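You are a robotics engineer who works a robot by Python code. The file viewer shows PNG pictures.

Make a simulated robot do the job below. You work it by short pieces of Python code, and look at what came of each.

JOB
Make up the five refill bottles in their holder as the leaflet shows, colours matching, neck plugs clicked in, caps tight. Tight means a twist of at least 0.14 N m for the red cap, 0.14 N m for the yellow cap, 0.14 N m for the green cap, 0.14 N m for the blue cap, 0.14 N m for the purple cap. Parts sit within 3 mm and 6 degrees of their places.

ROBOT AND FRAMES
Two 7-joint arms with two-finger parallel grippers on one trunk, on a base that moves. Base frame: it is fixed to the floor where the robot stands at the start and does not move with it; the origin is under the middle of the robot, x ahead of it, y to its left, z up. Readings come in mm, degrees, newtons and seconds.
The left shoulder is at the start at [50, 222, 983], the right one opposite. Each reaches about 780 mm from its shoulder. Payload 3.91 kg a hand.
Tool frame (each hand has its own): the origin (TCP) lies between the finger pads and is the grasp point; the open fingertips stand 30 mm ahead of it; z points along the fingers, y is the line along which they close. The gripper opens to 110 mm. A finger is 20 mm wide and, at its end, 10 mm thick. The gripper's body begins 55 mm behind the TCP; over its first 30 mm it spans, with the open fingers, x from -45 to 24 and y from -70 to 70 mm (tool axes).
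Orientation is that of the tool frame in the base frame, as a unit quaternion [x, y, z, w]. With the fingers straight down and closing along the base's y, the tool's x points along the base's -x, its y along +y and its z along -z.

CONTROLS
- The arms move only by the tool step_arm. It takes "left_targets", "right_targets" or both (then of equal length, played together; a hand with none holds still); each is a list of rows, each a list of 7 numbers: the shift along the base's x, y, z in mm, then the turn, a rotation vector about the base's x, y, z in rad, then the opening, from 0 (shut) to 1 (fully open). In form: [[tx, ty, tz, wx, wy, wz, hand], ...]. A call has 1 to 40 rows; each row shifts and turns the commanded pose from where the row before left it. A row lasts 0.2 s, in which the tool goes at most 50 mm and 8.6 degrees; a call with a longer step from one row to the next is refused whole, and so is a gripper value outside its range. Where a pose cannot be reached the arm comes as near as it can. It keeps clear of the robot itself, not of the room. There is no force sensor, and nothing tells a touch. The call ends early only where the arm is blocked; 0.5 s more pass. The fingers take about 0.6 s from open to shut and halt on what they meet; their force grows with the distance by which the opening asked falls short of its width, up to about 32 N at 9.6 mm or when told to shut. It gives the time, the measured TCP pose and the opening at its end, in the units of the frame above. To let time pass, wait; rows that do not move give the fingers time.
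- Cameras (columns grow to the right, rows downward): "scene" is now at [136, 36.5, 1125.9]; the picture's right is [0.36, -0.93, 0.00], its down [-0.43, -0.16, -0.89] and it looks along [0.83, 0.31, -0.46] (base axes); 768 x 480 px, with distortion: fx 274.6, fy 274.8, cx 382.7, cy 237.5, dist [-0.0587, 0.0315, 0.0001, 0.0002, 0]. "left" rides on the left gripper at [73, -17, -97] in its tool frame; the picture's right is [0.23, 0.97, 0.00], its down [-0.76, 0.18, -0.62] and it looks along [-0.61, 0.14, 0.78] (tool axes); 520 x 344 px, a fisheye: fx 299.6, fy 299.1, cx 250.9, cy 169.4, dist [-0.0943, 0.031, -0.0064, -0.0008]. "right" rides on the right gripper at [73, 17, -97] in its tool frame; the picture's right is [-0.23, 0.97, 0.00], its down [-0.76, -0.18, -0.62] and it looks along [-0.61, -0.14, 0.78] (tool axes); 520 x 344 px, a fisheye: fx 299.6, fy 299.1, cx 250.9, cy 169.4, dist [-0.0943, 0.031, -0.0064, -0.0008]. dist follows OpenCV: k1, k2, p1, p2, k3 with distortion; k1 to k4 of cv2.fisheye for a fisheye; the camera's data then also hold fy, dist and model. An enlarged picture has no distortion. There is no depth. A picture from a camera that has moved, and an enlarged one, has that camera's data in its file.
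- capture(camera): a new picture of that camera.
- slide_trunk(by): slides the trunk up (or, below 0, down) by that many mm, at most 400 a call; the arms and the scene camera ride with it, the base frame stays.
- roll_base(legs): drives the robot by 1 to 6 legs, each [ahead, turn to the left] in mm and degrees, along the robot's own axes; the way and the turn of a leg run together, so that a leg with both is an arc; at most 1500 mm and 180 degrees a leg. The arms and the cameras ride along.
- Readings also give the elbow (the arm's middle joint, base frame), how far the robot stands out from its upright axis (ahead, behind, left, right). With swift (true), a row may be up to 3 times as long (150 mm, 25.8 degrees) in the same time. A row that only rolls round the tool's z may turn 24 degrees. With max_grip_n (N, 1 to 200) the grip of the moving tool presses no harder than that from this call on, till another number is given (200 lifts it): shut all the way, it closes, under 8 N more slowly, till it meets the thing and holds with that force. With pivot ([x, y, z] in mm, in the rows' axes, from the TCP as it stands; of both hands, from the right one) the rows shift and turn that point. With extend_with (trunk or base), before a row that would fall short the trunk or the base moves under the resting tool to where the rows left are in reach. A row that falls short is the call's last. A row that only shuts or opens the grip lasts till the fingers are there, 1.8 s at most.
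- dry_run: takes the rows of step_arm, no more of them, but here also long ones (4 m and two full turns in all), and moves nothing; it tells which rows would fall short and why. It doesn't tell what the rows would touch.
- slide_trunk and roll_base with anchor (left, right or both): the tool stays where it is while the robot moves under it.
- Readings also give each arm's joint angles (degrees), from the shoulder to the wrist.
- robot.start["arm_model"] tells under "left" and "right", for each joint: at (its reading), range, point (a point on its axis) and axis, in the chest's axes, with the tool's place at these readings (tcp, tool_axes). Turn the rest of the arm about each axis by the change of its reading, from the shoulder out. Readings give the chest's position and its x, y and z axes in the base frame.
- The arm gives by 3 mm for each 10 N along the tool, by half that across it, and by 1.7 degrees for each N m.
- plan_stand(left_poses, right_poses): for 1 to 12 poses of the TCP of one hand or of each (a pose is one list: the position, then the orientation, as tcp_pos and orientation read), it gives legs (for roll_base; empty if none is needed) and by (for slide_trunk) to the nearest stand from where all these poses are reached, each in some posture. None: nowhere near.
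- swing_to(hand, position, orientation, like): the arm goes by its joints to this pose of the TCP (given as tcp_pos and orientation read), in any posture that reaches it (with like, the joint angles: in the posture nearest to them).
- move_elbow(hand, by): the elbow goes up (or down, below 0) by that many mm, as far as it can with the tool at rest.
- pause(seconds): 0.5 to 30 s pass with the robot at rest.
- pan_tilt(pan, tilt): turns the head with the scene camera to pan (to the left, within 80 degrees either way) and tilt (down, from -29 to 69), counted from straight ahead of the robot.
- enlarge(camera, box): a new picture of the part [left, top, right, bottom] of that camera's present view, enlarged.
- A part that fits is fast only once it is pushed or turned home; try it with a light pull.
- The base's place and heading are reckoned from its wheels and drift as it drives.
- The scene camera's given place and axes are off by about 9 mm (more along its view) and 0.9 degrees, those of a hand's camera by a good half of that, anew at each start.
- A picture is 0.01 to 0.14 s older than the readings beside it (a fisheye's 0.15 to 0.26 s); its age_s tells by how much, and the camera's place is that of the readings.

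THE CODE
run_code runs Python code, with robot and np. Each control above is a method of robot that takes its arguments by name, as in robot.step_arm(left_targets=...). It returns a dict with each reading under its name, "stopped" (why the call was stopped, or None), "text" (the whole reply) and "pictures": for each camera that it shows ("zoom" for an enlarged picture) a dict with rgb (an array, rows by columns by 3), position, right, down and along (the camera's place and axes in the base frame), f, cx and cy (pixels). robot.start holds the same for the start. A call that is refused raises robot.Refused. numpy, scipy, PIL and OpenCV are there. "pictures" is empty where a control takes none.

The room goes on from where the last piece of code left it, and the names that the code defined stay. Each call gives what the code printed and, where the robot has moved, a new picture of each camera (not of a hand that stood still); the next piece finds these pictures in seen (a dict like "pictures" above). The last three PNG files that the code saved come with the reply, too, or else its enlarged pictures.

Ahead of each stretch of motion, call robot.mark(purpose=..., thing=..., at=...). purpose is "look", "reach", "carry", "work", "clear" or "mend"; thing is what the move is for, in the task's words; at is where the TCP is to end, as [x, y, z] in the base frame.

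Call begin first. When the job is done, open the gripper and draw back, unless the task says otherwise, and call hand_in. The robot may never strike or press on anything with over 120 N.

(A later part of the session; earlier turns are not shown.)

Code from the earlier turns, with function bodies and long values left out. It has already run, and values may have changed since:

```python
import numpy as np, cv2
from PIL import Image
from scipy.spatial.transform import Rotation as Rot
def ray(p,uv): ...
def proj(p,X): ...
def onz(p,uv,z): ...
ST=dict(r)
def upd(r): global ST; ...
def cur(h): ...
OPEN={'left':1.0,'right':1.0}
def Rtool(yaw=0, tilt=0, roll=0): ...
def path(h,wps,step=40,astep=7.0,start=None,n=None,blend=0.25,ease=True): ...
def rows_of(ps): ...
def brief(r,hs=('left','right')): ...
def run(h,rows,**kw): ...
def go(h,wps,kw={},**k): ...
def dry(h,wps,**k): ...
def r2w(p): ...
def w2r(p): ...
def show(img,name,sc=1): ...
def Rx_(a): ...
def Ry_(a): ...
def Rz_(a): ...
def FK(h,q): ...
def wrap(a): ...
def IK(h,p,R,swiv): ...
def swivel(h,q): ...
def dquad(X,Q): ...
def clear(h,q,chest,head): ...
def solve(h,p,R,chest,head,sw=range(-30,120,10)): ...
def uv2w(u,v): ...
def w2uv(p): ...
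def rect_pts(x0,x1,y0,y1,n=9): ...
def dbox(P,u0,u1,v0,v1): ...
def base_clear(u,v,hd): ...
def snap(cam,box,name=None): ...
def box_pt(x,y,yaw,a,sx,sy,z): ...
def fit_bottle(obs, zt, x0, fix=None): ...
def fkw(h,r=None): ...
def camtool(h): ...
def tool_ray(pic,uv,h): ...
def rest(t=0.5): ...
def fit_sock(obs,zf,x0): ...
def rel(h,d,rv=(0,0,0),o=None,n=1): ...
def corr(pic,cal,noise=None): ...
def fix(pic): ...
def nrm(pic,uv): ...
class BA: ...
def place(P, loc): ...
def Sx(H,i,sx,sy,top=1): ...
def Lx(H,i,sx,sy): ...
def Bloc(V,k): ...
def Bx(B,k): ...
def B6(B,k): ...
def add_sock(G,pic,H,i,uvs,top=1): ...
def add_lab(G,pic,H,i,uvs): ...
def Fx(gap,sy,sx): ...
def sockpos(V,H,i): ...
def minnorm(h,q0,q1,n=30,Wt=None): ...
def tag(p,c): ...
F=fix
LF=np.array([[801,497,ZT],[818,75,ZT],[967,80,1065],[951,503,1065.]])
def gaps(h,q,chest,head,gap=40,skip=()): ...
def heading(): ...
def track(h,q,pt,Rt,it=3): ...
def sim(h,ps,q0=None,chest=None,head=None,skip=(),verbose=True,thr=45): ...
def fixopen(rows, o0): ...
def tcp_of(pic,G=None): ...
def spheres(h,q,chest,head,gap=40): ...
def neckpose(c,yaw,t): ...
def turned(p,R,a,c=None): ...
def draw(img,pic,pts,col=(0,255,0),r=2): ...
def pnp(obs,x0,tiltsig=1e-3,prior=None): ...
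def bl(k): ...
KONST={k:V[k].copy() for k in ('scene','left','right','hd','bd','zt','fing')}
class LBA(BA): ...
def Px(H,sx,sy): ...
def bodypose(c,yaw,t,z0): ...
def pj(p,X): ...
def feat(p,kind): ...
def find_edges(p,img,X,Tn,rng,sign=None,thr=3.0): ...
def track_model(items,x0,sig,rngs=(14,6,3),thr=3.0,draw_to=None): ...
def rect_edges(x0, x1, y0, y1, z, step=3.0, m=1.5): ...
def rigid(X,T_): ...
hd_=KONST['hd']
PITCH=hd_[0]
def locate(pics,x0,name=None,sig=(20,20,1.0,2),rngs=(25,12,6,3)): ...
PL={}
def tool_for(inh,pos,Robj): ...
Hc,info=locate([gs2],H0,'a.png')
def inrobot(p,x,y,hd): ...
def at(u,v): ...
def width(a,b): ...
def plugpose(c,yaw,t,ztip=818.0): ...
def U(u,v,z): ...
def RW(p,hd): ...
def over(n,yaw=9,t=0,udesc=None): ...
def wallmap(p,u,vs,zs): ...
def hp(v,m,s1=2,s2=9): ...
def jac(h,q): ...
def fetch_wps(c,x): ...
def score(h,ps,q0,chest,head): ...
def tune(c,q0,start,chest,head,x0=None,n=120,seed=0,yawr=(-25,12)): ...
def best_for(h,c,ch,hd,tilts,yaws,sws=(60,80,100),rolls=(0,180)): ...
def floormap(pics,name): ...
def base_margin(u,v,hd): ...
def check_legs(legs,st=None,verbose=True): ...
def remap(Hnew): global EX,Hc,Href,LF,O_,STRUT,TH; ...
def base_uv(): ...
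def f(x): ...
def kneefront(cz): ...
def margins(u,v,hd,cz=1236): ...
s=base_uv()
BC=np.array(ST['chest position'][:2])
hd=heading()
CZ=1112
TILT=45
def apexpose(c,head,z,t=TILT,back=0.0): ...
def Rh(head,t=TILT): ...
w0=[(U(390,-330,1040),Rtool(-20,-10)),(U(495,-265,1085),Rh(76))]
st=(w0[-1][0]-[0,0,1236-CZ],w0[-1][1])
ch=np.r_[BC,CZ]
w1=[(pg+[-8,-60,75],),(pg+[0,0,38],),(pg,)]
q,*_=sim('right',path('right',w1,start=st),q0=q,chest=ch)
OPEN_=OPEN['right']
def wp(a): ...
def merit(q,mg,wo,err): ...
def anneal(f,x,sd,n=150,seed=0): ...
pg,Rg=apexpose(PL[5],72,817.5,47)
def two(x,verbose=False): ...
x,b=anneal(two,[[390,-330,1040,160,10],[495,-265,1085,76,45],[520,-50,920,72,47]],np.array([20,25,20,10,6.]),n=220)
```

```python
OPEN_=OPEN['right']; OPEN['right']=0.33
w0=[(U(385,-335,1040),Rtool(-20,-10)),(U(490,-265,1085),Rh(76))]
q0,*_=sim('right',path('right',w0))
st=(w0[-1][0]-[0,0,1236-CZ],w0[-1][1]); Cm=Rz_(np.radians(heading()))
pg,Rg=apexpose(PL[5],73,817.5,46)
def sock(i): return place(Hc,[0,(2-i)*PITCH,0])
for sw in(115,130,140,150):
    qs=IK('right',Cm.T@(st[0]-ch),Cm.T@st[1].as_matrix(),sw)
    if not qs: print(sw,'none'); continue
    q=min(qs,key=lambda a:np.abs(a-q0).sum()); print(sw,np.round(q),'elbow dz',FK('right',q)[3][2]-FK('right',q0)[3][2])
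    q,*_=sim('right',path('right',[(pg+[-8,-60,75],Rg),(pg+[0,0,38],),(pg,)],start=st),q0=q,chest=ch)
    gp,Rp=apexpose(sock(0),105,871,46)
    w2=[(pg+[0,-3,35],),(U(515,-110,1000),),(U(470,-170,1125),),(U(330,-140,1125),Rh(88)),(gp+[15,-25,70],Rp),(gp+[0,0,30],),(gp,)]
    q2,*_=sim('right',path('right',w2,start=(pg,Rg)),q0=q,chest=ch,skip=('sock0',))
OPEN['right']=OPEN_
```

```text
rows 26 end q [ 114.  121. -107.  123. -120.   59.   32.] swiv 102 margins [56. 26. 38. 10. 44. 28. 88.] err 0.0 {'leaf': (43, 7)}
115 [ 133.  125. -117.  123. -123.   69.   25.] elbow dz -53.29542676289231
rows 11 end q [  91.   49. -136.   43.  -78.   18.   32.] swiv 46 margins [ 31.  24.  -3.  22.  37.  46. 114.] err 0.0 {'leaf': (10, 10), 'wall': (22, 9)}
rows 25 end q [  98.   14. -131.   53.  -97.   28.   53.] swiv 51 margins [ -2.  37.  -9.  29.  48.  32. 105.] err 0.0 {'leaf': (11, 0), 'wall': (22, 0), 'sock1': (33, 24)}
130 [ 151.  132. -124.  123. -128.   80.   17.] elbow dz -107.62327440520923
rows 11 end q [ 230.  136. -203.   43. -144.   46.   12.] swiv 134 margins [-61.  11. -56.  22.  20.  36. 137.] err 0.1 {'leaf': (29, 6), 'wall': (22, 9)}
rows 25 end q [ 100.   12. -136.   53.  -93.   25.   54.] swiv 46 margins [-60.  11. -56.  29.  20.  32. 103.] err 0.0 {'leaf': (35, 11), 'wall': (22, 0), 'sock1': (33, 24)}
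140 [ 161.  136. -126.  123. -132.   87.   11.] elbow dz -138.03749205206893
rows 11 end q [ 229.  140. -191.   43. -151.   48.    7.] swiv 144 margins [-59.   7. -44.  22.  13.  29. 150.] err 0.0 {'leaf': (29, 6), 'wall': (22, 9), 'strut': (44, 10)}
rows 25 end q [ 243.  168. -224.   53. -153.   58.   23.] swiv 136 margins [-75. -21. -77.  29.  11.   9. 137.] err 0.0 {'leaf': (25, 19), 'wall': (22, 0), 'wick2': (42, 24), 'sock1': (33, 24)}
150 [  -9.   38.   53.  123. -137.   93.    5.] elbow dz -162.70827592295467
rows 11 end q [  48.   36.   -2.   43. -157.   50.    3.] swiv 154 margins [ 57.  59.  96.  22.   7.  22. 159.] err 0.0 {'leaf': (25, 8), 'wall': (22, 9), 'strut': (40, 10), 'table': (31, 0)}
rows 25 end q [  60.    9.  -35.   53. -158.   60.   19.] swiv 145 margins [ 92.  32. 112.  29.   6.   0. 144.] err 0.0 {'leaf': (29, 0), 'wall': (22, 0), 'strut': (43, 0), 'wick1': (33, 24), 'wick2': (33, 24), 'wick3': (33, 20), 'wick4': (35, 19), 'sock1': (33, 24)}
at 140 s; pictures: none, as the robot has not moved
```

```python
OPEN_=OPEN['right']; OPEN['right']=0.33
w0=[(U(385,-320,1050),Rtool(-15,-10)),(U(480,-230,1085),Rh(95,35)),(U(518,-90,1070),Rh(76,46))]
q0,*_=sim('right',path('right',w0))
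st=(w0[-1][0]-[0,0,1236-CZ],w0[-1][1]); print([ {k:round(v) for k,v in gaps('right',q0,np.r_[BC,z],heading(),36).items() if v<60} for z in(1236,1170,CZ)])
for sw in(95,105,115):
    qs=IK('right',Cm.T@(st[0]-ch),Cm.T@st[1].as_matrix(),sw)
    q=min(qs,key=lambda a:np.abs(a-q0).sum()); print(sw,np.round(q),'elbow dz',FK('right',q)[3][2]-FK('right',q0)[3][2])
    q,*_=sim('right',path('right',[(pg+[0,-10,60],Rg),(pg+[0,0,38],),(pg,)],start=st),q0=q,chest=ch)
    gp,Rp=apexpose(sock(0),105,871,46)
    w2=[(pg+[0,-3,35],),(U(520,-90,980),),(U(480,-130,1125),),(U(330,-110,1125),Rh(88)),(gp+[15,-25,70],Rp),(gp+[0,0,30],),(gp,)]
    q2,*_=sim('right',path('right',w2,start=(pg,Rg)),q0=q,chest=ch,skip=('sock0',))
OPEN['right']=OPEN_
```

```text
rows 27 end q [ 105.   84. -112.   87. -116.   43.   41.] swiv 83 margins [61. 37. 35. 10. 48. 27. 88.] err 0.0 {'leaf': (39, 8), 'wall': (31, 26)}
[{'wall': 31}, {'leaf': 56, 'wall': 31}, {'leaf': 49, 'wall': 31}]
95 [  40.   81.  -39.   87. -121.   50.   35.] elbow dz -39.01962426995034
rows 6 end q [  55.   49.  -42.   43. -133.   42.   19.] swiv 116 margins [107.  68. 105.  41.  31.  62. 138.] err 0.0 {'leaf': (34, 3), 'wall': (22, 4)}
rows 25 end q [  66.   15.  -54.   53. -146.   55.   28.] swiv 125 margins [101.  38.  93.  36.  18.  20. 133.] err 0.0 {'leaf': (21, 19), 'wall': (22, 0), 'sock1': (33, 24)}
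105 [  24.   75.  -17.   87. -126.   56.   31.] elbow dz -71.05518984306649
rows 6 end q [  51.   45.  -28.   43. -141.   45.   14.] swiv 129 margins [ 93.  68. 119.  41.  23.  56. 143.] err 0.0 {'leaf': (33, 3), 'wall': (22, 4)}
rows 25 end q [  64.   13.  -48.   53. -150.   57.   26.] swiv 132 margins [ 97.  36.  99.  36.  14.  15. 136.] err 0.0 {'leaf': (22, 18), 'wall': (22, 0), 'sock1': (33, 24)}
115 [  20.   69.   -5.   87. -130.   62.   26.] elbow dz -101.62317073038537
rows 6 end q [  50.   43.  -22.   43. -144.   46.   11.] swiv 134 margins [ 89.  66. 125.  41.  20.  53. 147.] err 0.0 {'leaf': (32, 3), 'wall': (22, 4)}
rows 25 end q [  63.   13.  -46.   53. -151.   57.   24.] swiv 134 margins [ 94.  36. 101.  36.  13.  13. 138.] err 0.0 {'leaf': (23, 19), 'wall': (22, 0), 'sock1': (33, 24)}
at 140 s; pictures: none, as the robot has not moved
```

```python
OPEN_=OPEN['right']; OPEN['right']=0.33
for via in([(U(385,-320,1050),Rtool(-15,-10)),(U(480,-215,1085),Rh(100,35))],[(U(380,-300,1110),Rtool(-15,-10)),(U(470,-200,1130),Rh(100,35))],[(U(300,-230,1110),Rtool(-10,-10)),(U(440,-120,1140),Rh(105,35))],[(U(385,-330,1000),Rtool(-15,-10)),(U(490,-240,1020),Rh(100,35))]):
    w0=via+[(pg+[0,-25,124+90],Rg)]
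    q0,*_=sim('right',path('right',w0,step=48))
    st=(w0[-1][0]-[0,0,1236-CZ],w0[-1][1]); print('    ',[ {k:round(v) for k,v in gaps('right',q0,np.r_[BC,z],heading(),36).items() if v<60} for z in(1236,1170,CZ)])
    print('    ',end=''); q,*_=sim('right',path('right',[(pg+[0,0,38],),(pg,)],start=st),q0=q0,chest=ch)
for sw in(60,70,80,90,100,110):
    qs=IK('right',Cm.T@(pg-ch),Cm.T@Rg.as_matrix(),sw); qs2=IK('right',Cm.T@(st[0]-ch),Cm.T@Rg.as_matrix(),sw)
    print(sw,round(gaps('right',qs[0],ch,heading(),36)['leaf']),round(gaps('right',qs2[0],ch,heading(),36)['leaf']))
OPEN['right']=OPEN_
```

```text
rows 27 end q [  98.   64. -113.   62. -107.   38.   39.] swiv 75 margins [61. 39. 34. 10. 57. 27. 88.] err 0.0 {'leaf': (39, 7), 'wall': (26, 26)}
     [{'wall': 26}, {'leaf': 51, 'wall': 26}, {'leaf': 38, 'wall': 26}]
    rows 4 end q [  82.   53. -112.   43.  -97.   25.   33.] swiv 66 margins [ 73.  76.  34.  41.  58.  79. 134.] err 0.0 {'leaf': (23, 3), 'wall': (22, 2)}
rows 27 end q [  96.   65. -110.   62. -108.   38.   38.] swiv 76 margins [58. 44. 37. 10. 56. 17. 88.] err 0.0 {'leaf': (32, 9), 'wall': (26, 26)}
     [{'wall': 26}, {'leaf': 51, 'wall': 26}, {'leaf': 38, 'wall': 26}]
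    rows 4 end q [  82.   53. -109.   43.  -98.   26.   32.] swiv 67 margins [ 75.  76.  37.  41.  57.  78. 134.] err 0.0 {'leaf': (24, 3), 'wall': (22, 2)}
rows 27 end q [  95.   65. -107.   62. -109.   39.   38.] swiv 78 margins [60. 60. 38. 10. 55. 24. 88.] err 0.0 {'leaf': (30, 14), 'wall': (26, 26)}
     [{'wall': 26}, {'leaf': 51, 'wall': 26}, {'leaf': 38, 'wall': 26}]
    rows 4 end q [  81.   53. -107.   43. -100.   26.   32.] swiv 69 margins [ 76.  76.  39.  41.  56.  77. 134.] err 0.0 {'leaf': (25, 3), 'wall': (22, 2)}
rows 28 end q [ 100.   64. -117.   62. -105.   36.   39.] swiv 73 margins [63. 36. 30. 10. 57. 34. 88.] err 0.0 {'leaf': (32, 8), 'wall': (26, 27)}
     [{'wall': 26}, {'leaf': 51, 'wall': 26}, {'leaf': 38, 'wall': 26}]
    rows 4 end q [  84.   53. -115.   43.  -95.   24.   33.] swiv 63 margins [ 71.  76.  30.  41.  59.  80. 133.] err 0.0 {'leaf': (21, 2), 'wall': (22, 2)}
60 19 38
70 26 38
80 32 38
90 37 38
100 39 38
110 41 36
at 140 s; pictures: none, as the robot has not moved
```

```python
w0=[(U(385,-320,1050),Rtool(-15,-10)),(U(478,-215,1085),Rh(100,35)),(pg+[-3,-25,124+90],Rg)]
rows=rows_of(path('right',w0,step=48))
for r_ in rows: r_[6]=0.33
t=robot.dry_run(right_targets=rows)['text']; print(t); assert 'every' in t
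robot.mark(purpose='reach',thing='neck plug',at=list(map(float,pg)))
r=run('right',rows,max_grip_n=200)
print([{k:round(v) for k,v in gaps('right',ST['right_joint angles'],np.r_[BC,z],heading(),36).items() if v<60} for z in(1236,1170,CZ)],swivel('right',ST['right_joint angles']))
```

```text
every row is in reach
right [1085.1, 319.0, 1057.9] [0.739, 0.548, 0.313, -0.235] gap 36.6 q [99.5, 64.7, -114.7, 63.7, -107.2, 37.3, 40.1] elb [1059.9, -92.4, 1249.5]
t 145.4 chest [616.9, -368.6, 1234.1] stopped None
[{'leaf': 58, 'wall': 31}, {'leaf': 47, 'wall': 31}, {'leaf': 34, 'wall': 31}] 74.1016860019688
at 145 s; pictures: scene, right
```

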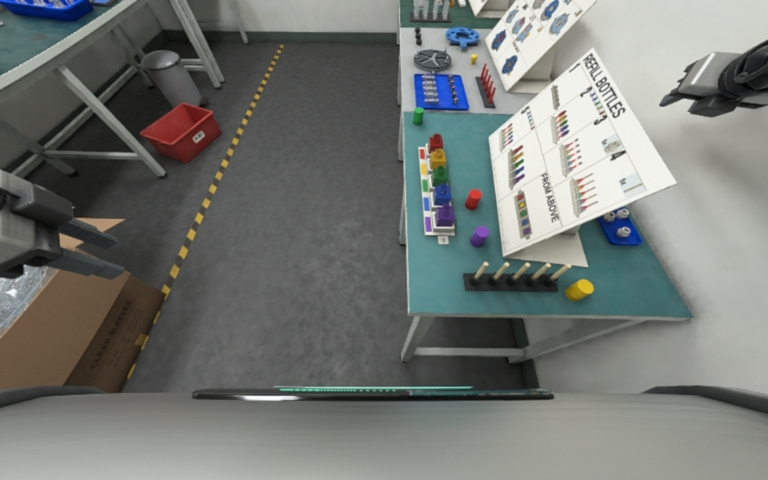

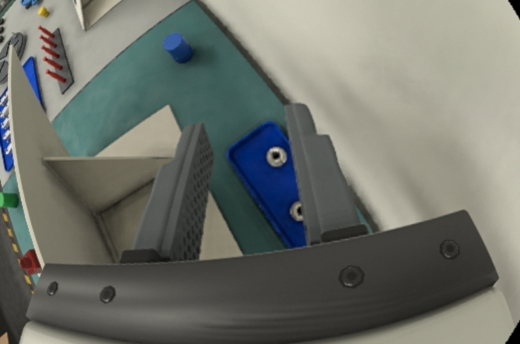

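```python
rest()
pA=snap('right',[232,112,320,200])
sz=snap('scene',[630,155,710,205]); sl=snap('scene',[370,300,490,375],'b.png')
fs=F(tag(dict(robot.capture(camera='scene')['pictures']['scene']),'scene'))
d=ray(fs,(677,183)); X=LF[2]; print('corner miss',np.linalg.norm(np.cross(X-fs['position'],d)), w2r(onz(fs,(406,359),0)),kneefront(CZ))
r=upd(robot.slide_trunk(by=-122)); print(r['stopped']); brief(r,('right',))
print(swivel('right',ST['right_joint angles']),{k:round(v) for k,v in gaps('right',ST['right_joint angles'],ST['chest position'],heading(),36).items() if v<60})
r=upd(robot.move_elbow(hand='right',by=-38)); print(r['stopped']); rest(); brief(ST,('right',))
print(swivel('right',ST['right_joint angles']),{k:round(v) for k,v in gaps('right',ST['right_joint angles'],ST['chest position'],heading(),36).items() if v<60})
pB=snap('right',[205,70,305,170],'a.png'); show(pA['rgb'],'c.png')
```

```text
corner miss 3.638516763804056 [ 298.72 -110.2     0.  ] 225.65456207665505
None
right [1084.7, 319.3, 935.9] [0.739, 0.548, 0.313, -0.235] gap 36.6 q [97.5, 64.9, -111.9, 63.6, -108.4, 37.7, 40.0] elb [1058.2, -92.7, 1122.7]
t 147.8 chest [617.7, -366.5, 1114.3] stopped None
75.39873281214749 {'leaf': 34, 'wall': 30}
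None
right [1085.3, 320.5, 936.1] [0.739, 0.549, 0.313, -0.234] gap 36.6 q [81.5, 66.0, -86.2, 63.6, -116.3, 44.3, 35.9] elb [1062.0, -100.0, 1097.3]
t 149.6 chest [617.9, -367.6, 1113.0] stopped None
88.39083634846207 {'leaf': 35, 'wall': 30}
at 150 s; pictures: scene, right, left, b.png, a.png, c.png
```

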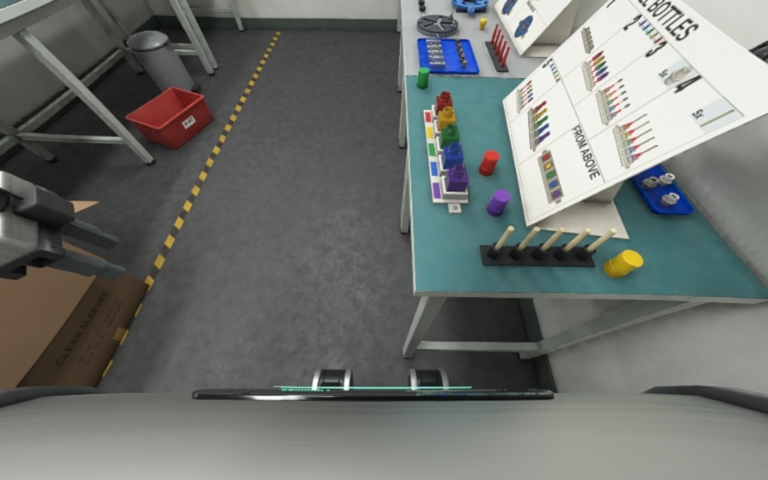

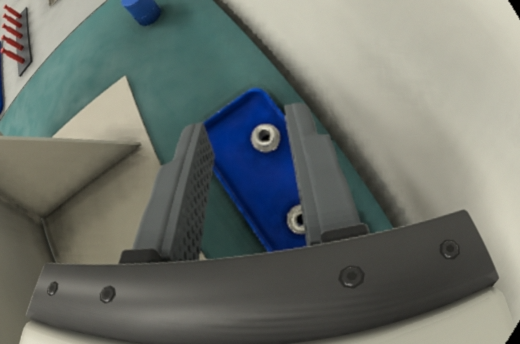

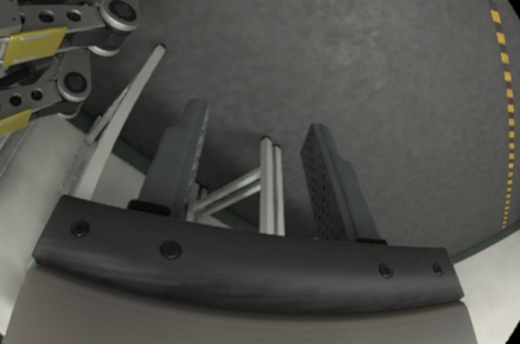

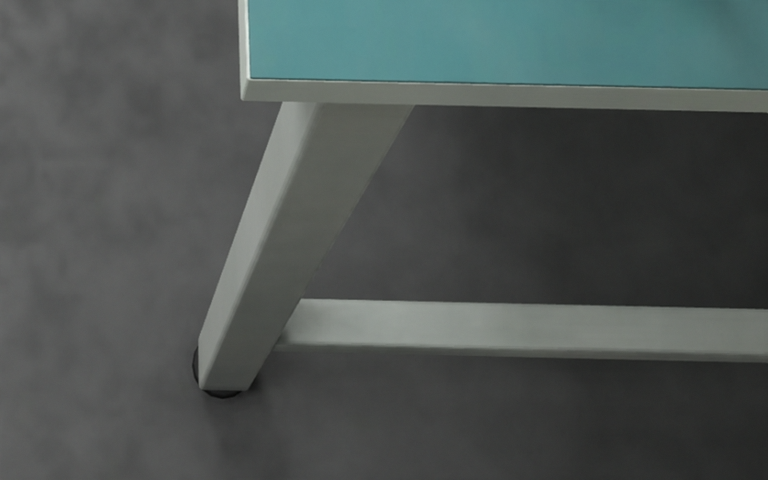

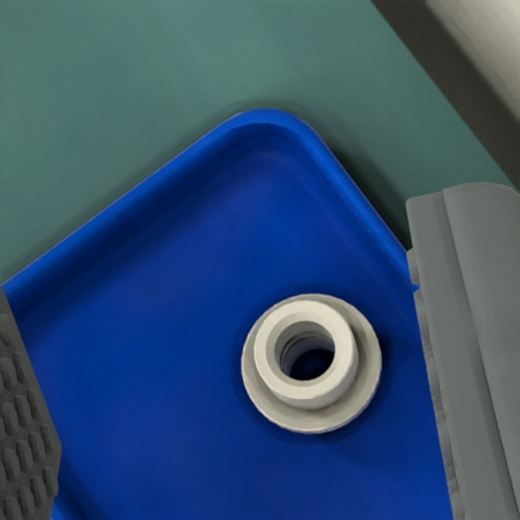

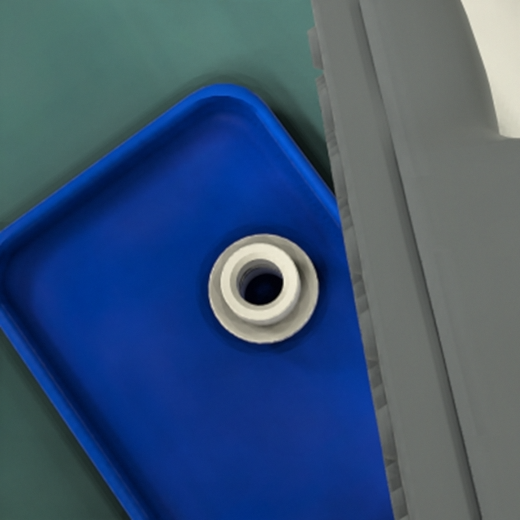

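```python
ANG=np.linspace(0,2*np.pi,48,endpoint=False)
def circ(c,r,R=None,ang=ANG):
    n=np.c_[np.cos(ang),np.sin(ang),0*ang]; t=np.c_[-np.sin(ang),np.cos(ang),0*ang]
    if R is not None: n=n@R.T; t=t@R.T
    return np.array(c)+r*n,t
def silh(p,c,r,th,R=None,ang=ANG):
    X,t=circ(c,r,R,ang); up=np.array([0,0,1.]) if R is None else R[:,2]
    n=(X-c)/r; facing=(n@(p['position']-c))>r
    return X-np.outer(facing,up)*th,t
def plug_items(p,dims=None):
    q=F(p)
    D=(lambda v: v[3:]) if dims is None else (lambda v: dims)
    return [(q,'sat',lambda v: silh(q,v[:3]-[0,0,D(v)[1]],D(v)[0],2.2),-1),
            (q,'lum',lambda v: circ(v[:3],D(v)[2]),1),
            (q,'lum',lambda v: circ(v[:3],D(v)[3]),-1),
            (q,'lum',lambda v: circ(v[:3]-[0,0,1.4],D(v)[4]),-1)]
X0=onz(F(pB),(306,350),826); print(X0,onz(F(pA),(260,279),826),PL[5])
x0=np.r_[X0,11.6,9.1,8.2,6.2,4.7]
v,info=track_model(plug_items(pB),x0,[5,5,.01,1,.5,1,1,1],rngs=(6,4,3),draw_to='a.png'); print(v,info)
x0=np.r_[onz(F(pA),(260,279),826),11.6,9.1,8.2,6.2,4.7]
v2,info=track_model(plug_items(pA),x0,[5,5,.01,1,.5,1,1,1],rngs=(5,3,3)); print(v2,info)
im=np.array(Image.open('a.png')); show(im[270:450,220:400],'a.png',4)
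```

```text
[1095.49  359.3   826.  ] [1097.25  360.33  826.  ] [1093.61  359.73  826.04]
[1095.17  358.77  826.     10.77    5.22    9.23    6.2     3.66] n=93 inl=76 rms=0.53
[1096.9   359.66  826.     10.83    6.63    9.36    6.2     4.7 ] n=90 inl=73 rms=0.46
at 150 s; pictures: a.png
```

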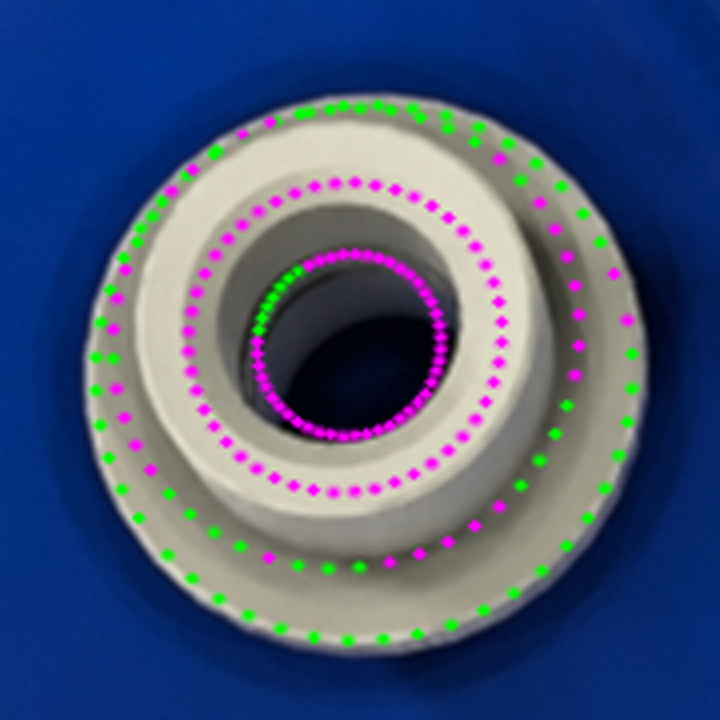

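```python
def plug_items(p,dims=None,n0=3):
    q=F(p)
    D=(lambda v: v[n0:]) if dims is None else (lambda v: dims)
    return [(q,'sat',lambda v: silh(q,v[:3]-[0,0,D(v)[1]],D(v)[0],2.0),1),
            (q,'lum',lambda v: circ(v[:3],D(v)[2]),-1),
            (q,'lum',lambda v: circ(v[:3]-[0,0,1.2],D(v)[3]),1)]
def crop(name,c,half=90,k=4):
    im=np.array(Image.open(name)); x0,y0=int(max(0,c[0]-half)),int(max(0,c[1]-half)); show(im[y0:y0+2*half,x0:x0+2*half],name,k)
x0=np.r_[onz(F(pB),(303.7,350),826),11.4,9.1,8.0,4.8]
vB,info=track_model(plug_items(pB),x0,[5,5,.01,1,.5,1,1],rngs=(5,4,3),draw_to='a.png'); print(vB,info); crop('a.png',(310,360))
x0=np.r_[onz(F(pA),(260,279),826),11.4,9.1,8.0,4.8]
vA,info=track_model(plug_items(pA),x0,[5,5,.01,1,.5,1,1],rngs=(5,3,3)); print(vA,info)
print(F(pA)['position'],F(pB)['position'])
```

```text
[1095.17  359.69  826.     11.58    9.25    7.91    4.82] n=144 inl=143 rms=0.33
[1096.87  360.08  826.     11.63    9.23    7.92    4.81] n=144 inl=142 rms=0.28
[1097.65  300.21 1171.09] [1096.24  299.91 1049.48]
at 150 s; pictures: a.png
```

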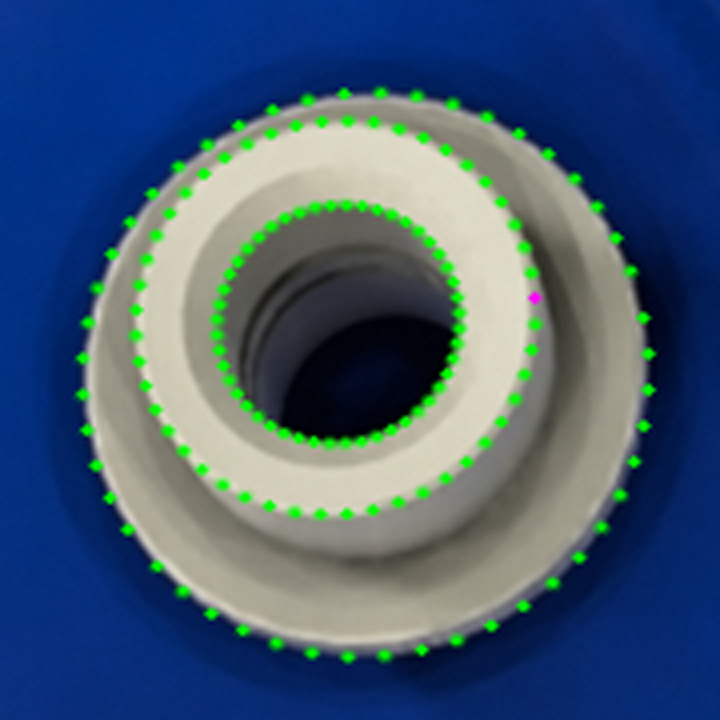

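```python
PD=np.array([11.6,9.25,7.92,4.82]); ch=np.r_[BC,1113]
pg,Rg=apexpose(vB[:2],73,818.3,46); st=tcp_of(pB)
ps=path('right',[(pg+[0,-1,36],Rg),(pg,)],start=st,step=30); sim('right',ps)
r=run('right',rows_of(ps)); rest()
def plug_fit(p,x0,zsig=3.,name=None):
    v,info=track_model(plug_items(p,PD),x0,[8,8,zsig],rngs=(22,10,5,3),draw_to=name); return v,info
def apex_of(st): return st[0]+st[1].apply([-10,0,30])
pC=snap('right',[195,100,305,210])
v,info=plug_fit(pC,np.r_[vB[:2],826],name='a.png'); st=tcp_of(pC); print(v,info,'apex-plugtop',apex_of(st)-v,'tool',st[1].inv().apply(v-st[0]))
```

```text
rows 5 end q [  72.   54.  -87.   43. -110.   31.   30.] swiv 83 margins [ 89.  77.  60.  41.  48.  71. 136.] err 0.0 {'leaf': (30, 2), 'wall': (21, 4)}
right [1094.0, 343.4, 844.6] [0.74, 0.546, 0.318, -0.23] gap 36.6 q [71.3, 54.8, -86.2, 44.0, -112.1, 31.3, 30.8] elb [1025.1, -61.0, 1055.9]
t 150.9 chest [617.9, -367.6, 1113.0] stopped None
[1097.33  361.21  824.91] n=141 inl=124 rms=0.46 apex-plugtop [ 0.39 -1.85 -7.39] tool [-3.52 -0.89 26.08]
at 151 s; pictures: scene, right, a.png
```

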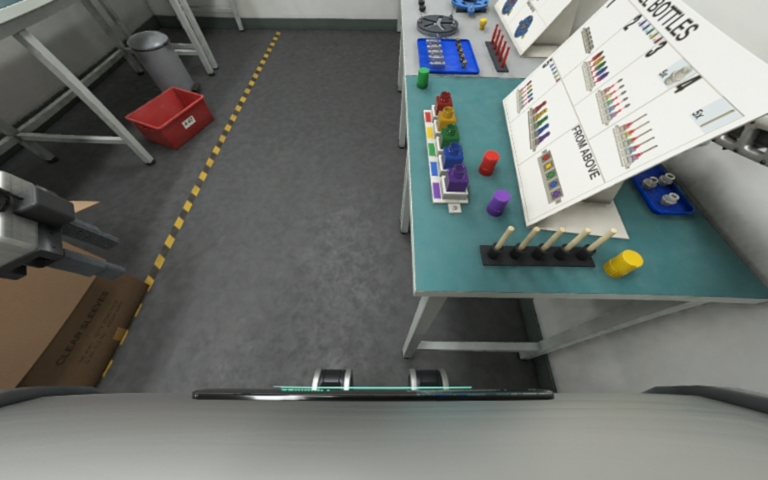

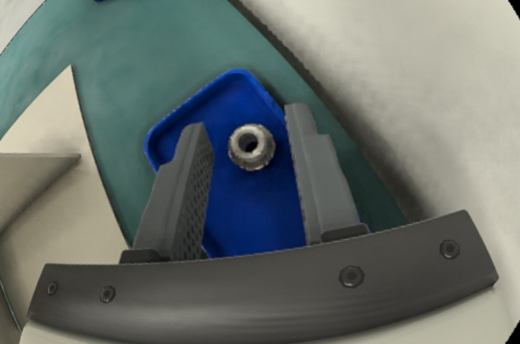

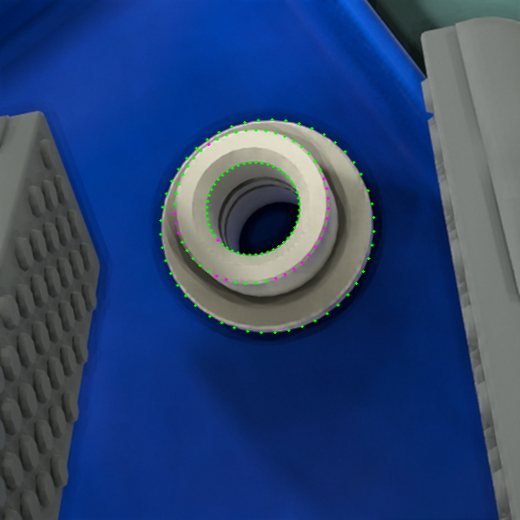

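```python
d=v+[0,0,-7.9]-apex_of(st); print(d)
r=run('right',rel('right',d)+rel('right',(0,0,0),o=0.0),max_grip_n=200)
gp,Rp=apexpose(sock(0),105,871,46)
robot.mark(purpose='carry',thing='neck plug',at=list(map(float,gp)))
r=run('right',rel('right',(0,0,12))+rel('right',(0,-3,23))); rest()
pD=snap('right',[195,100,305,210])
v,info=plug_fit(pD,v+[0,-3,35],name='a.png'); st=tcp_of(pD); print(v,info,'apex-plugtop',apex_of(st)-v,'tool',st[1].inv().apply(v-st[0]))
```

```text
[-0.39  1.85 -0.51]
right [1091.5, 344.9, 846.8] [0.74, 0.546, 0.318, -0.231] gap 14.5 q [71.4, 54.2, -86.1, 43.1, -111.7, 31.3, 30.2] elb [1024.3, -61.4, 1053.7]
t 152.1 chest [617.9, -367.7, 1113.0] stopped None
right [1093.5, 342.8, 880.8] [0.74, 0.546, 0.317, -0.23] gap 14.5 q [75.0, 58.0, -85.6, 49.2, -113.6, 36.0, 31.6] elb [1034.8, -72.1, 1068.2]
t 153.0 chest [617.9, -367.5, 1113.0] stopped None
[1097.69  357.01  860.09] n=61 inl=55 rms=0.52 apex-plugtop [ 0.   -0.42 -6.59] tool [-4.97 -0.1  25.73]
at 153 s; pictures: scene, right, a.png
```

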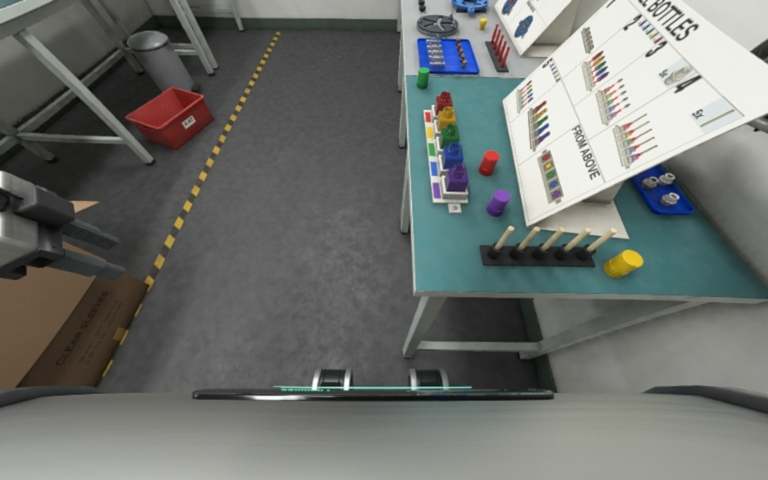

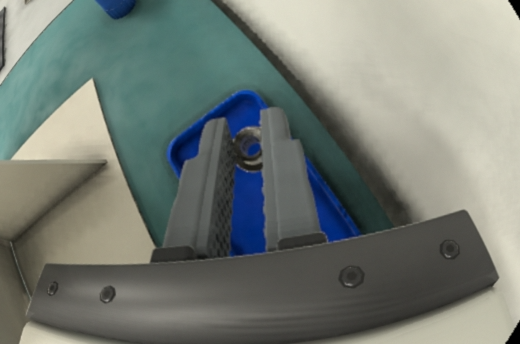

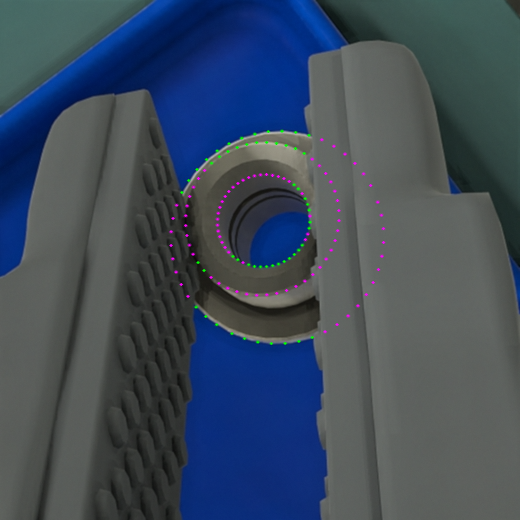

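```python
OPEN_=OPEN['right']; OPEN['right']=0.14
def hv(a): return np.array([np.cos(np.radians(a)),np.sin(np.radians(a)),0])
def carry_wps(p0,i,head,t=46):
    u,v=w2uv(p0); gp,Rp=apexpose(sock(i),head,871,t); ug,vg=w2uv(gp)
    hov=gp-hv(head)*27+[0,0,27]
    return [(U(min(u,522),v-45,985),),(U(485,v-75,1118),),(U(345,(v-75)*.75+vg*.25-20,1122),Rh(73+(head-73)*.5,t)),(hov-hv(head)*20+[35,0,60],Rp),(hov,)],gp,Rp
for head in(115,130):
    w,gp,Rp=carry_wps(cur('right')[0],0,head)
    sim('right',path('right',w+[(gp+[0,0,16],),(gp,)],step=48),chest=ch,skip=('sock0',)); dry('right',w+[(gp,)])
OPEN['right']=OPEN_
```

```text
rows 18 end q [  79.   22.  -84.   52. -115.   41.   23.] swiv 96 margins [ 70.  45.  61.  49.  46.  41. 137.] err 0.0 {'leaf': (25, 14), 'wall': (23, 0), 'sock1': (29, 17)}
every row is in reach
rows 19 end q [ 77.  21. -79.  44. -94.  41. -13.] swiv 100 margins [ 70.  44.  61.  42.  47.  41. 137.] err 0.0 {'leaf': (16, 15), 'wall': (23, 0), 'sock1': (28, 18)}
every row is in reach
at 153 s; pictures: scene
```

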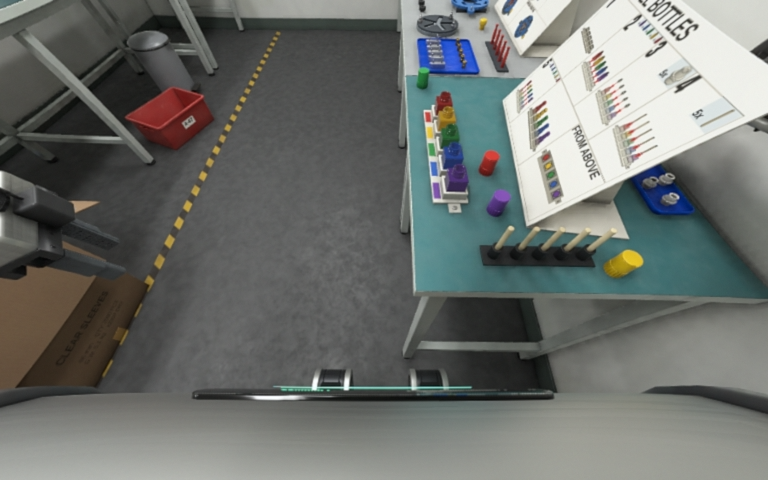

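```python
def carry_wps(p0,i,head,t=46):
    u,v=w2uv(p0); gp,Rp=apexpose(sock(i),head,871,t); ug,vg=w2uv(gp)
    hov=gp-hv(head)*27+[0,0,27]; vm=(v-70)*.6+vg*.4-25
    return [(U(min(u,522),v-45,990),),(U(480,v-70,1132),),(U(335,vm,1135),Rh(73+(head-73)*.4,t)),(U(150,vm*.4+vg*.6-25,1030),Rh(73+(head-73)*.8,t)),(hov,Rp)],gp,Rp
OPEN['right']=0.14
w,gp,Rp=carry_wps(cur('right')[0],0,120)
q,mg,wo,err=sim('right',path('right',w+[(gp+[0,0,16],),(gp,)],step=48),chest=ch,skip=('sock0',)); OPEN['right']=0.0
assert wo['leaf'][0]>22
r=go('right',w,step=48); rest()
def tocam(cam): 
    p=robot.capture(camera=cam)['pictures'][cam]; return F(tag(dict(p),cam))
def snap_at(cam,X,half,name=None):
    c=proj(tocam(cam),X); k=1.6 if cam=='scene' else 1
    return snap(cam,[c[0]-half*k,c[1]-half,c[0]+half*k,c[1]+half],name)
qA=snap('right',[175,20,325,190],'a.png'); sA=snap_at('scene',sock(0)+[0,-10,62],40,'b.png')
```

```text
rows 19 end q [  78.   22.  -82.   50. -109.   40.   12.] swiv 97 margins [ 68.  45.  61.  48.  47.  39. 136.] err 0.0 {'leaf': (25, 15), 'wall': (23, 0), 'sock1': (29, 18)}
right [658.7, 342.1, 924.3] [0.46, 0.798, 0.195, -0.338] gap 14.5 q [79.0, 29.6, -81.2, 64.0, -114.0, 44.6, 19.7] elb [911.2, 4.9, 1064.3]
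t 157.6 chest [616.8, -367.5, 1114.7] stopped None
at 158 s; pictures: scene, right, a.png, b.png
```

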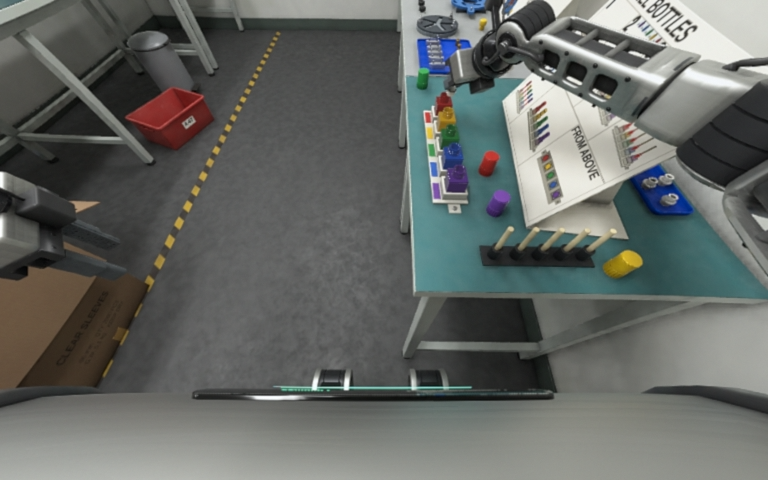

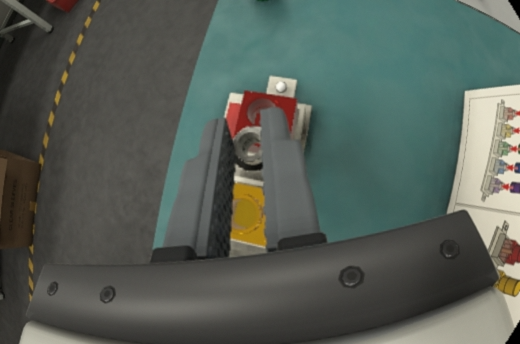

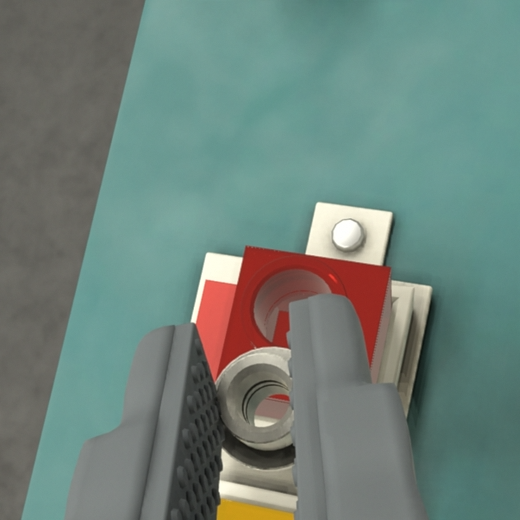

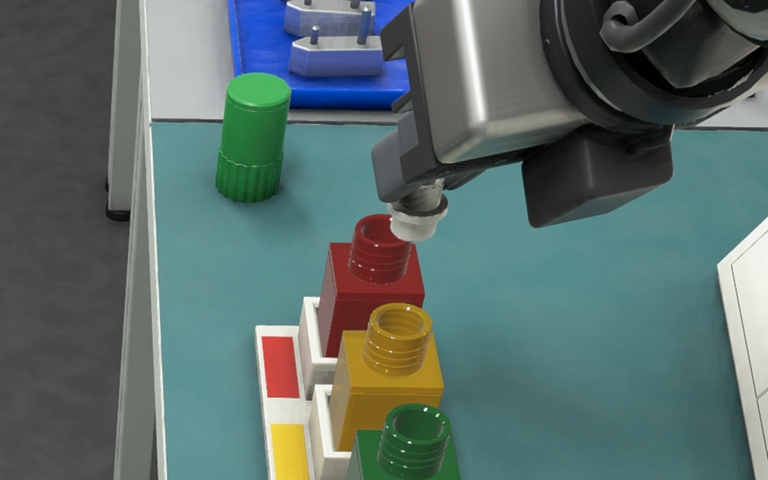

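```python
qB=snap('right',[212,82,302,176],'a.png')
show(sA['rgb'][170:310,310:470],'b.png',5)
```

```text
at 158 s; pictures: a.png, b.png
```

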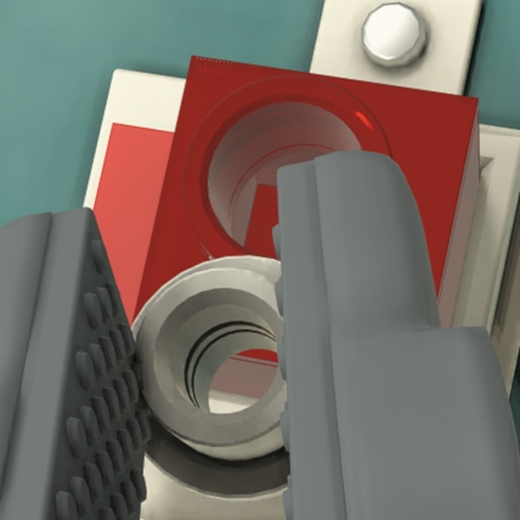

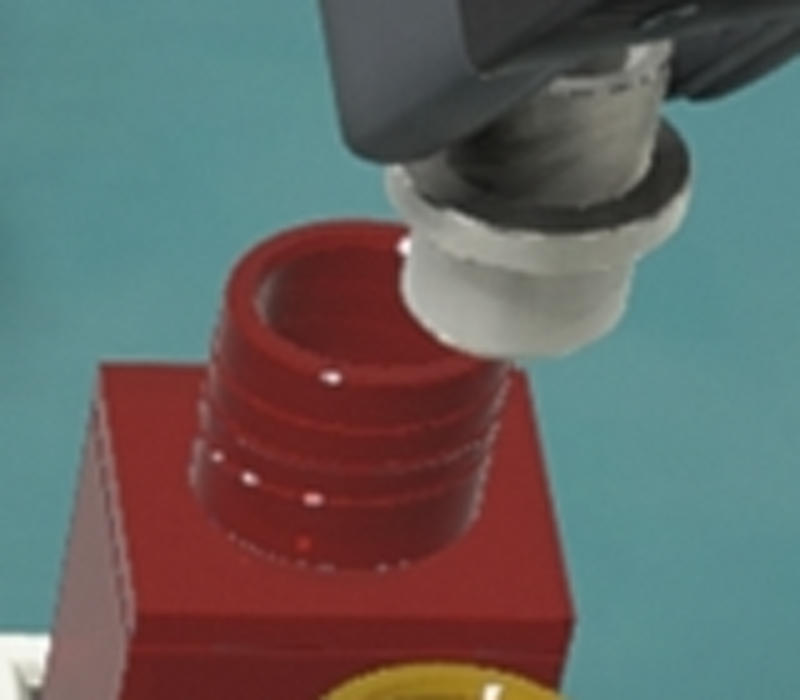

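```python
def Rt(v): return Rot.from_rotvec(np.radians([v[0],v[1],0])).as_matrix()
def held_plug(p,loc=(-4.9,0,25.8),name=None):
    st=tcp_of(p); q=F(p); x0=np.r_[st[0]+st[1].apply(loc),0,0]; yv=st[1].apply([0,1,0])
    def angs(r):
        y=r*(np.cos(ANG2)*yv[0]+np.sin(ANG2)*yv[1]); return ANG2[(y>-7.2)&(y<3.8)]
    ANG2=np.linspace(0,2*np.pi,96,endpoint=False); a0,a1,a2,a3=angs(11.6),angs(7.9),angs(4.8),angs(6.0)
    it=[(q,'chroma',lambda v: silh(q,v[:3]-Rt(v[3:])[:,2]*PD[1],PD[0]-.08,2.0,Rt(v[3:]),a0),None),
        (q,'lum',lambda v: circ(v[:3],PD[2],Rt(v[3:]),a1),None),
        (q,'lum',lambda v: circ(v[:3]-Rt(v[3:])[:,2]*1.2,PD[3],Rt(v[3:]),a2),None)]
    return track_model(it,x0,[3,3,1.5,3,3],rngs=(9,5,3),draw_to=name,thr=2.5)
BD=KONST['bd']; NK=np.array([8.9,1.2])
BTOP=rect_edges(-BD[0]/2,BD[0]/2,-BD[0]/2,BD[0]/2,BD[1],step=1.2)
def visible_mask(p,X):
    # drop points hidden by the fingers or the held part (hand camera)
    if p['cam']=='scene': return np.ones(len(X),bool)
    st=tcp_of(p); o=st[1].inv().apply(F(p)['position']-st[0]); d=st[1].inv().apply(X-st[0])-o; g=ST[p['cam']+'_finger_gap']/2; ok=np.ones(len(X),bool)
    for z in np.arange(-50,31,2.):
        P=o+d*((z-o[2])/d[:,2])[:,None]; ok&=~((np.abs(P[:,0])<11.5)&(np.abs(P[:,1])>g-1.5)&(np.abs(P[:,1])<g+(12 if z>8 else 17)))
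    if g<12:
        for c,r_ in(([-11.3,0,32.5],12.8),([-4.9,0,25.8],9)):
            c=np.array(c)-o; dn=d/np.linalg.norm(d,axis=1)[:,None]; ok&=np.linalg.norm(np.cross(dn,c),axis=1)>r_
    return ok
def bottle_fit(p,x0,name=None,zsig=1.5):
    q=F(p); m=rigid(*BTOP); ok=visible_mask(p,m(np.array(x0))[0])
    X,T_=BTOP; nrm_=np.c_[T_[:,1],-T_[:,0],0*T_[:,0]]@Rz_(np.radians(x0[3])).T
    ok&=((q['position']-m(np.array(x0))[0])*nrm_).sum(1)<0   # silhouette edges only
    an=ANG[visible_mask(p,circ(np.array(x0[:3])+[0,0,BD[2]],NK[0])[0])]
    it=[(q,'chroma',rigid(X[ok],T_[ok]),None),(q,'chroma',lambda v: circ(v[:3]+[0,0,BD[2]-NK[1]],NK[0],None,an),None)]
    return track_model(it,x0,[4,4,zsig,1.5],rngs=(24,12,5,3),draw_to=name,thr=2.5)
vp,info=held_plug(qB,name='a.png'); print(vp,info)
vb,info=bottle_fit(qB,np.r_[sock(0),Hc[3]],name='b.png'); print(vb,info,sock(0))
print(pnp([(F(qB),bl((-1,1,1)),(191,56)),(F(qB),bl((1,1,1)),(478,98))],np.r_[sock(0),0,0,8.8],prior=np.array([9,9,9,1,1,9])))
def sc_(u,v): return (310+u/5,170+v/5)
vs,e=pnp([(F(sA),bl((-1,1,1)),sc_(100,364)),(F(sA),bl((1,1,1)),sc_(526,368)),(F(sA),bl((1,-1,1)),sc_(575,618)),(F(sA),bl((-1,-1,1)),sc_(134,612))],np.r_[sock(0),0,0,8.8],prior=np.array([9,9,.3,1,1,9])); print('scene bottle',vs,e)
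img=sA['rgb'].copy(); ax=Rt(vp[3:])[:,2]; off=vs[:3]-vb[:3]
draw(img,sA,np.vstack([circ(vp[:3]+off-ax*9.25,11.6)[0],circ(vp[:3]+off-ax*19.5,8.4)[0],circ(vs[:3]+[0,0,BD[2]],11.8)[0]])[::2],r=0)
big=cv2.resize(sA['rgb'][170:310,310:470],None,fx=5,fy=5,interpolation=cv2.INTER_CUBIC)
for uv in pj(F(sA),np.vstack([circ(vp[:3]+off-ax*9.25,11.6)[0],circ(vp[:3]+off-ax*19.5,8.4)[0],circ(vs[:3]+[0,0,BD[2]],11.8)[0]])): cv2.circle(big,(int((uv[0]-310+.5)*5),int((uv[1]-170+.5)*5)),2,(0,255,0),-1)
show(big,'c.png')
```

```text
[649.93 355.93 905.47   1.34  -1.58] n=131 inl=102 rms=0.53
[635.36 381.65 806.31   8.7 ] n=34 inl=28 rms=0.17 [637.14 379.51 806.2 ]
(array([641.46, 381.77, 808.47,  -0.  ,   0.  ,   8.94]), 0.01)
scene bottle [638.36 381.16 806.2   -0.    -0.     8.68] 0.15
at 158 s; pictures: a.png, b.png, c.png
```

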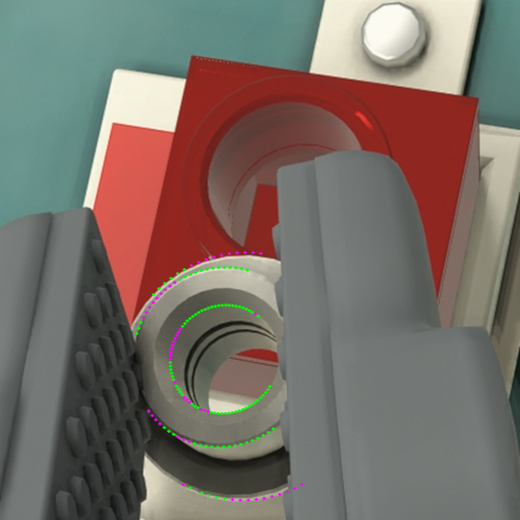

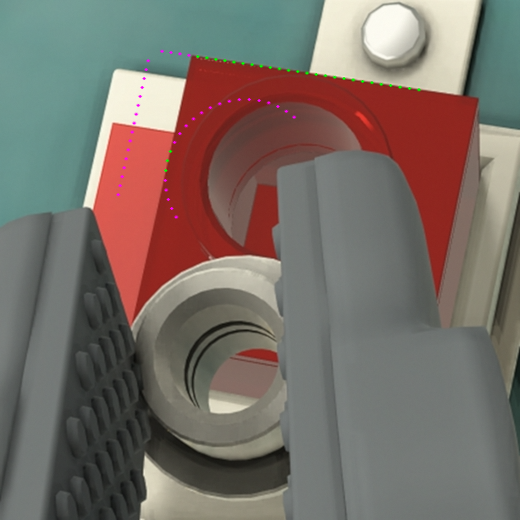

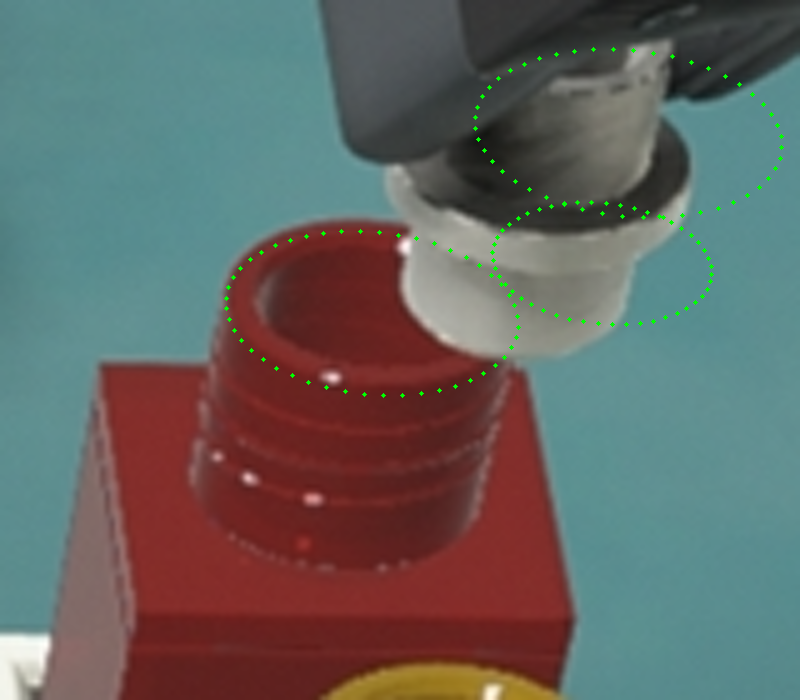

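```python
def bottle_from(p,picks,name=None):
    v,e=pnp([(F(p),bl(k),uv) for k,uv in picks],np.r_[sock(2),0,0,Hc[3]],prior=np.array([300,300,2,1,1,1.5]))
    return track_bottle(p,np.r_[v[:3],v[5]],name),v
def track_bottle(p,x0,name=None,rngs=(4,3)):
    q=F(p); m=rigid(*BTOP); ok=visible_mask(p,m(np.array(x0))[0])
    X,T_=BTOP; nrm_=np.c_[T_[:,1],-T_[:,0],0*T_[:,0]]@Rz_(np.radians(x0[3])).T
    ok&=((q['position']-m(np.array(x0))[0])*nrm_).sum(1)<0
    an=ANG[visible_mask(p,circ(np.array(x0[:3])+[0,0,BD[2]],NK[0])[0])]
    it=[(q,'chroma',rigid(X[ok],T_[ok]),None),(q,'chroma',lambda v: circ(v[:3]+[0,0,BD[2]-NK[1]],v[4],None,an),None)]
    return track_model(it,np.r_[x0,NK[0]],[.5,.5,.7,1.,.5],rngs=rngs,draw_to=name,thr=2.5)
(vb,info),v0=bottle_from(qB,[((-1,1,1),(191,56)),((1,1,1),(478,98))],'a.png'); print(vb,info,v0)
def scene_overlay(sp,vp,vb,vs,name,box):
    ax=Rt(vp[3:])[:,2]; off=vs[:3]-vb[:3]; x0,y0,x1,y1=box
    big=cv2.resize(sp['rgb'][y0:y1,x0:x1],None,fx=5,fy=5,interpolation=cv2.INTER_CUBIC)
    for uv in pj(F(sp),np.vstack([circ(vp[:3]+off-ax*9.25,11.6)[0],circ(vp[:3]+off-ax*19.5,8.4)[0],circ(vs[:3]+[0,0,BD[2]],11.8)[0]])): cv2.circle(big,(int((uv[0]-x0+.5)*5),int((uv[1]-y0+.5)*5)),2,(0,255,0),-1)
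    show(big,name)
scene_overlay(sA,vp,vb,vs,'b.png',(310,170,470,310))
print('delta to seat',vb[:3]+[0,0,BD[2]+2.2]-(vp[:3]-Rt(vp[3:])[:,2]*9.25))
```

```text
[640.55 382.64 805.83   8.66   9.34] n=77 inl=70 rms=0.30 [641.25 382.08 807.52   0.     0.     8.94]
delta to seat [ -9.63  26.5  -28.38]
at 158 s; pictures: a.png, b.png
```

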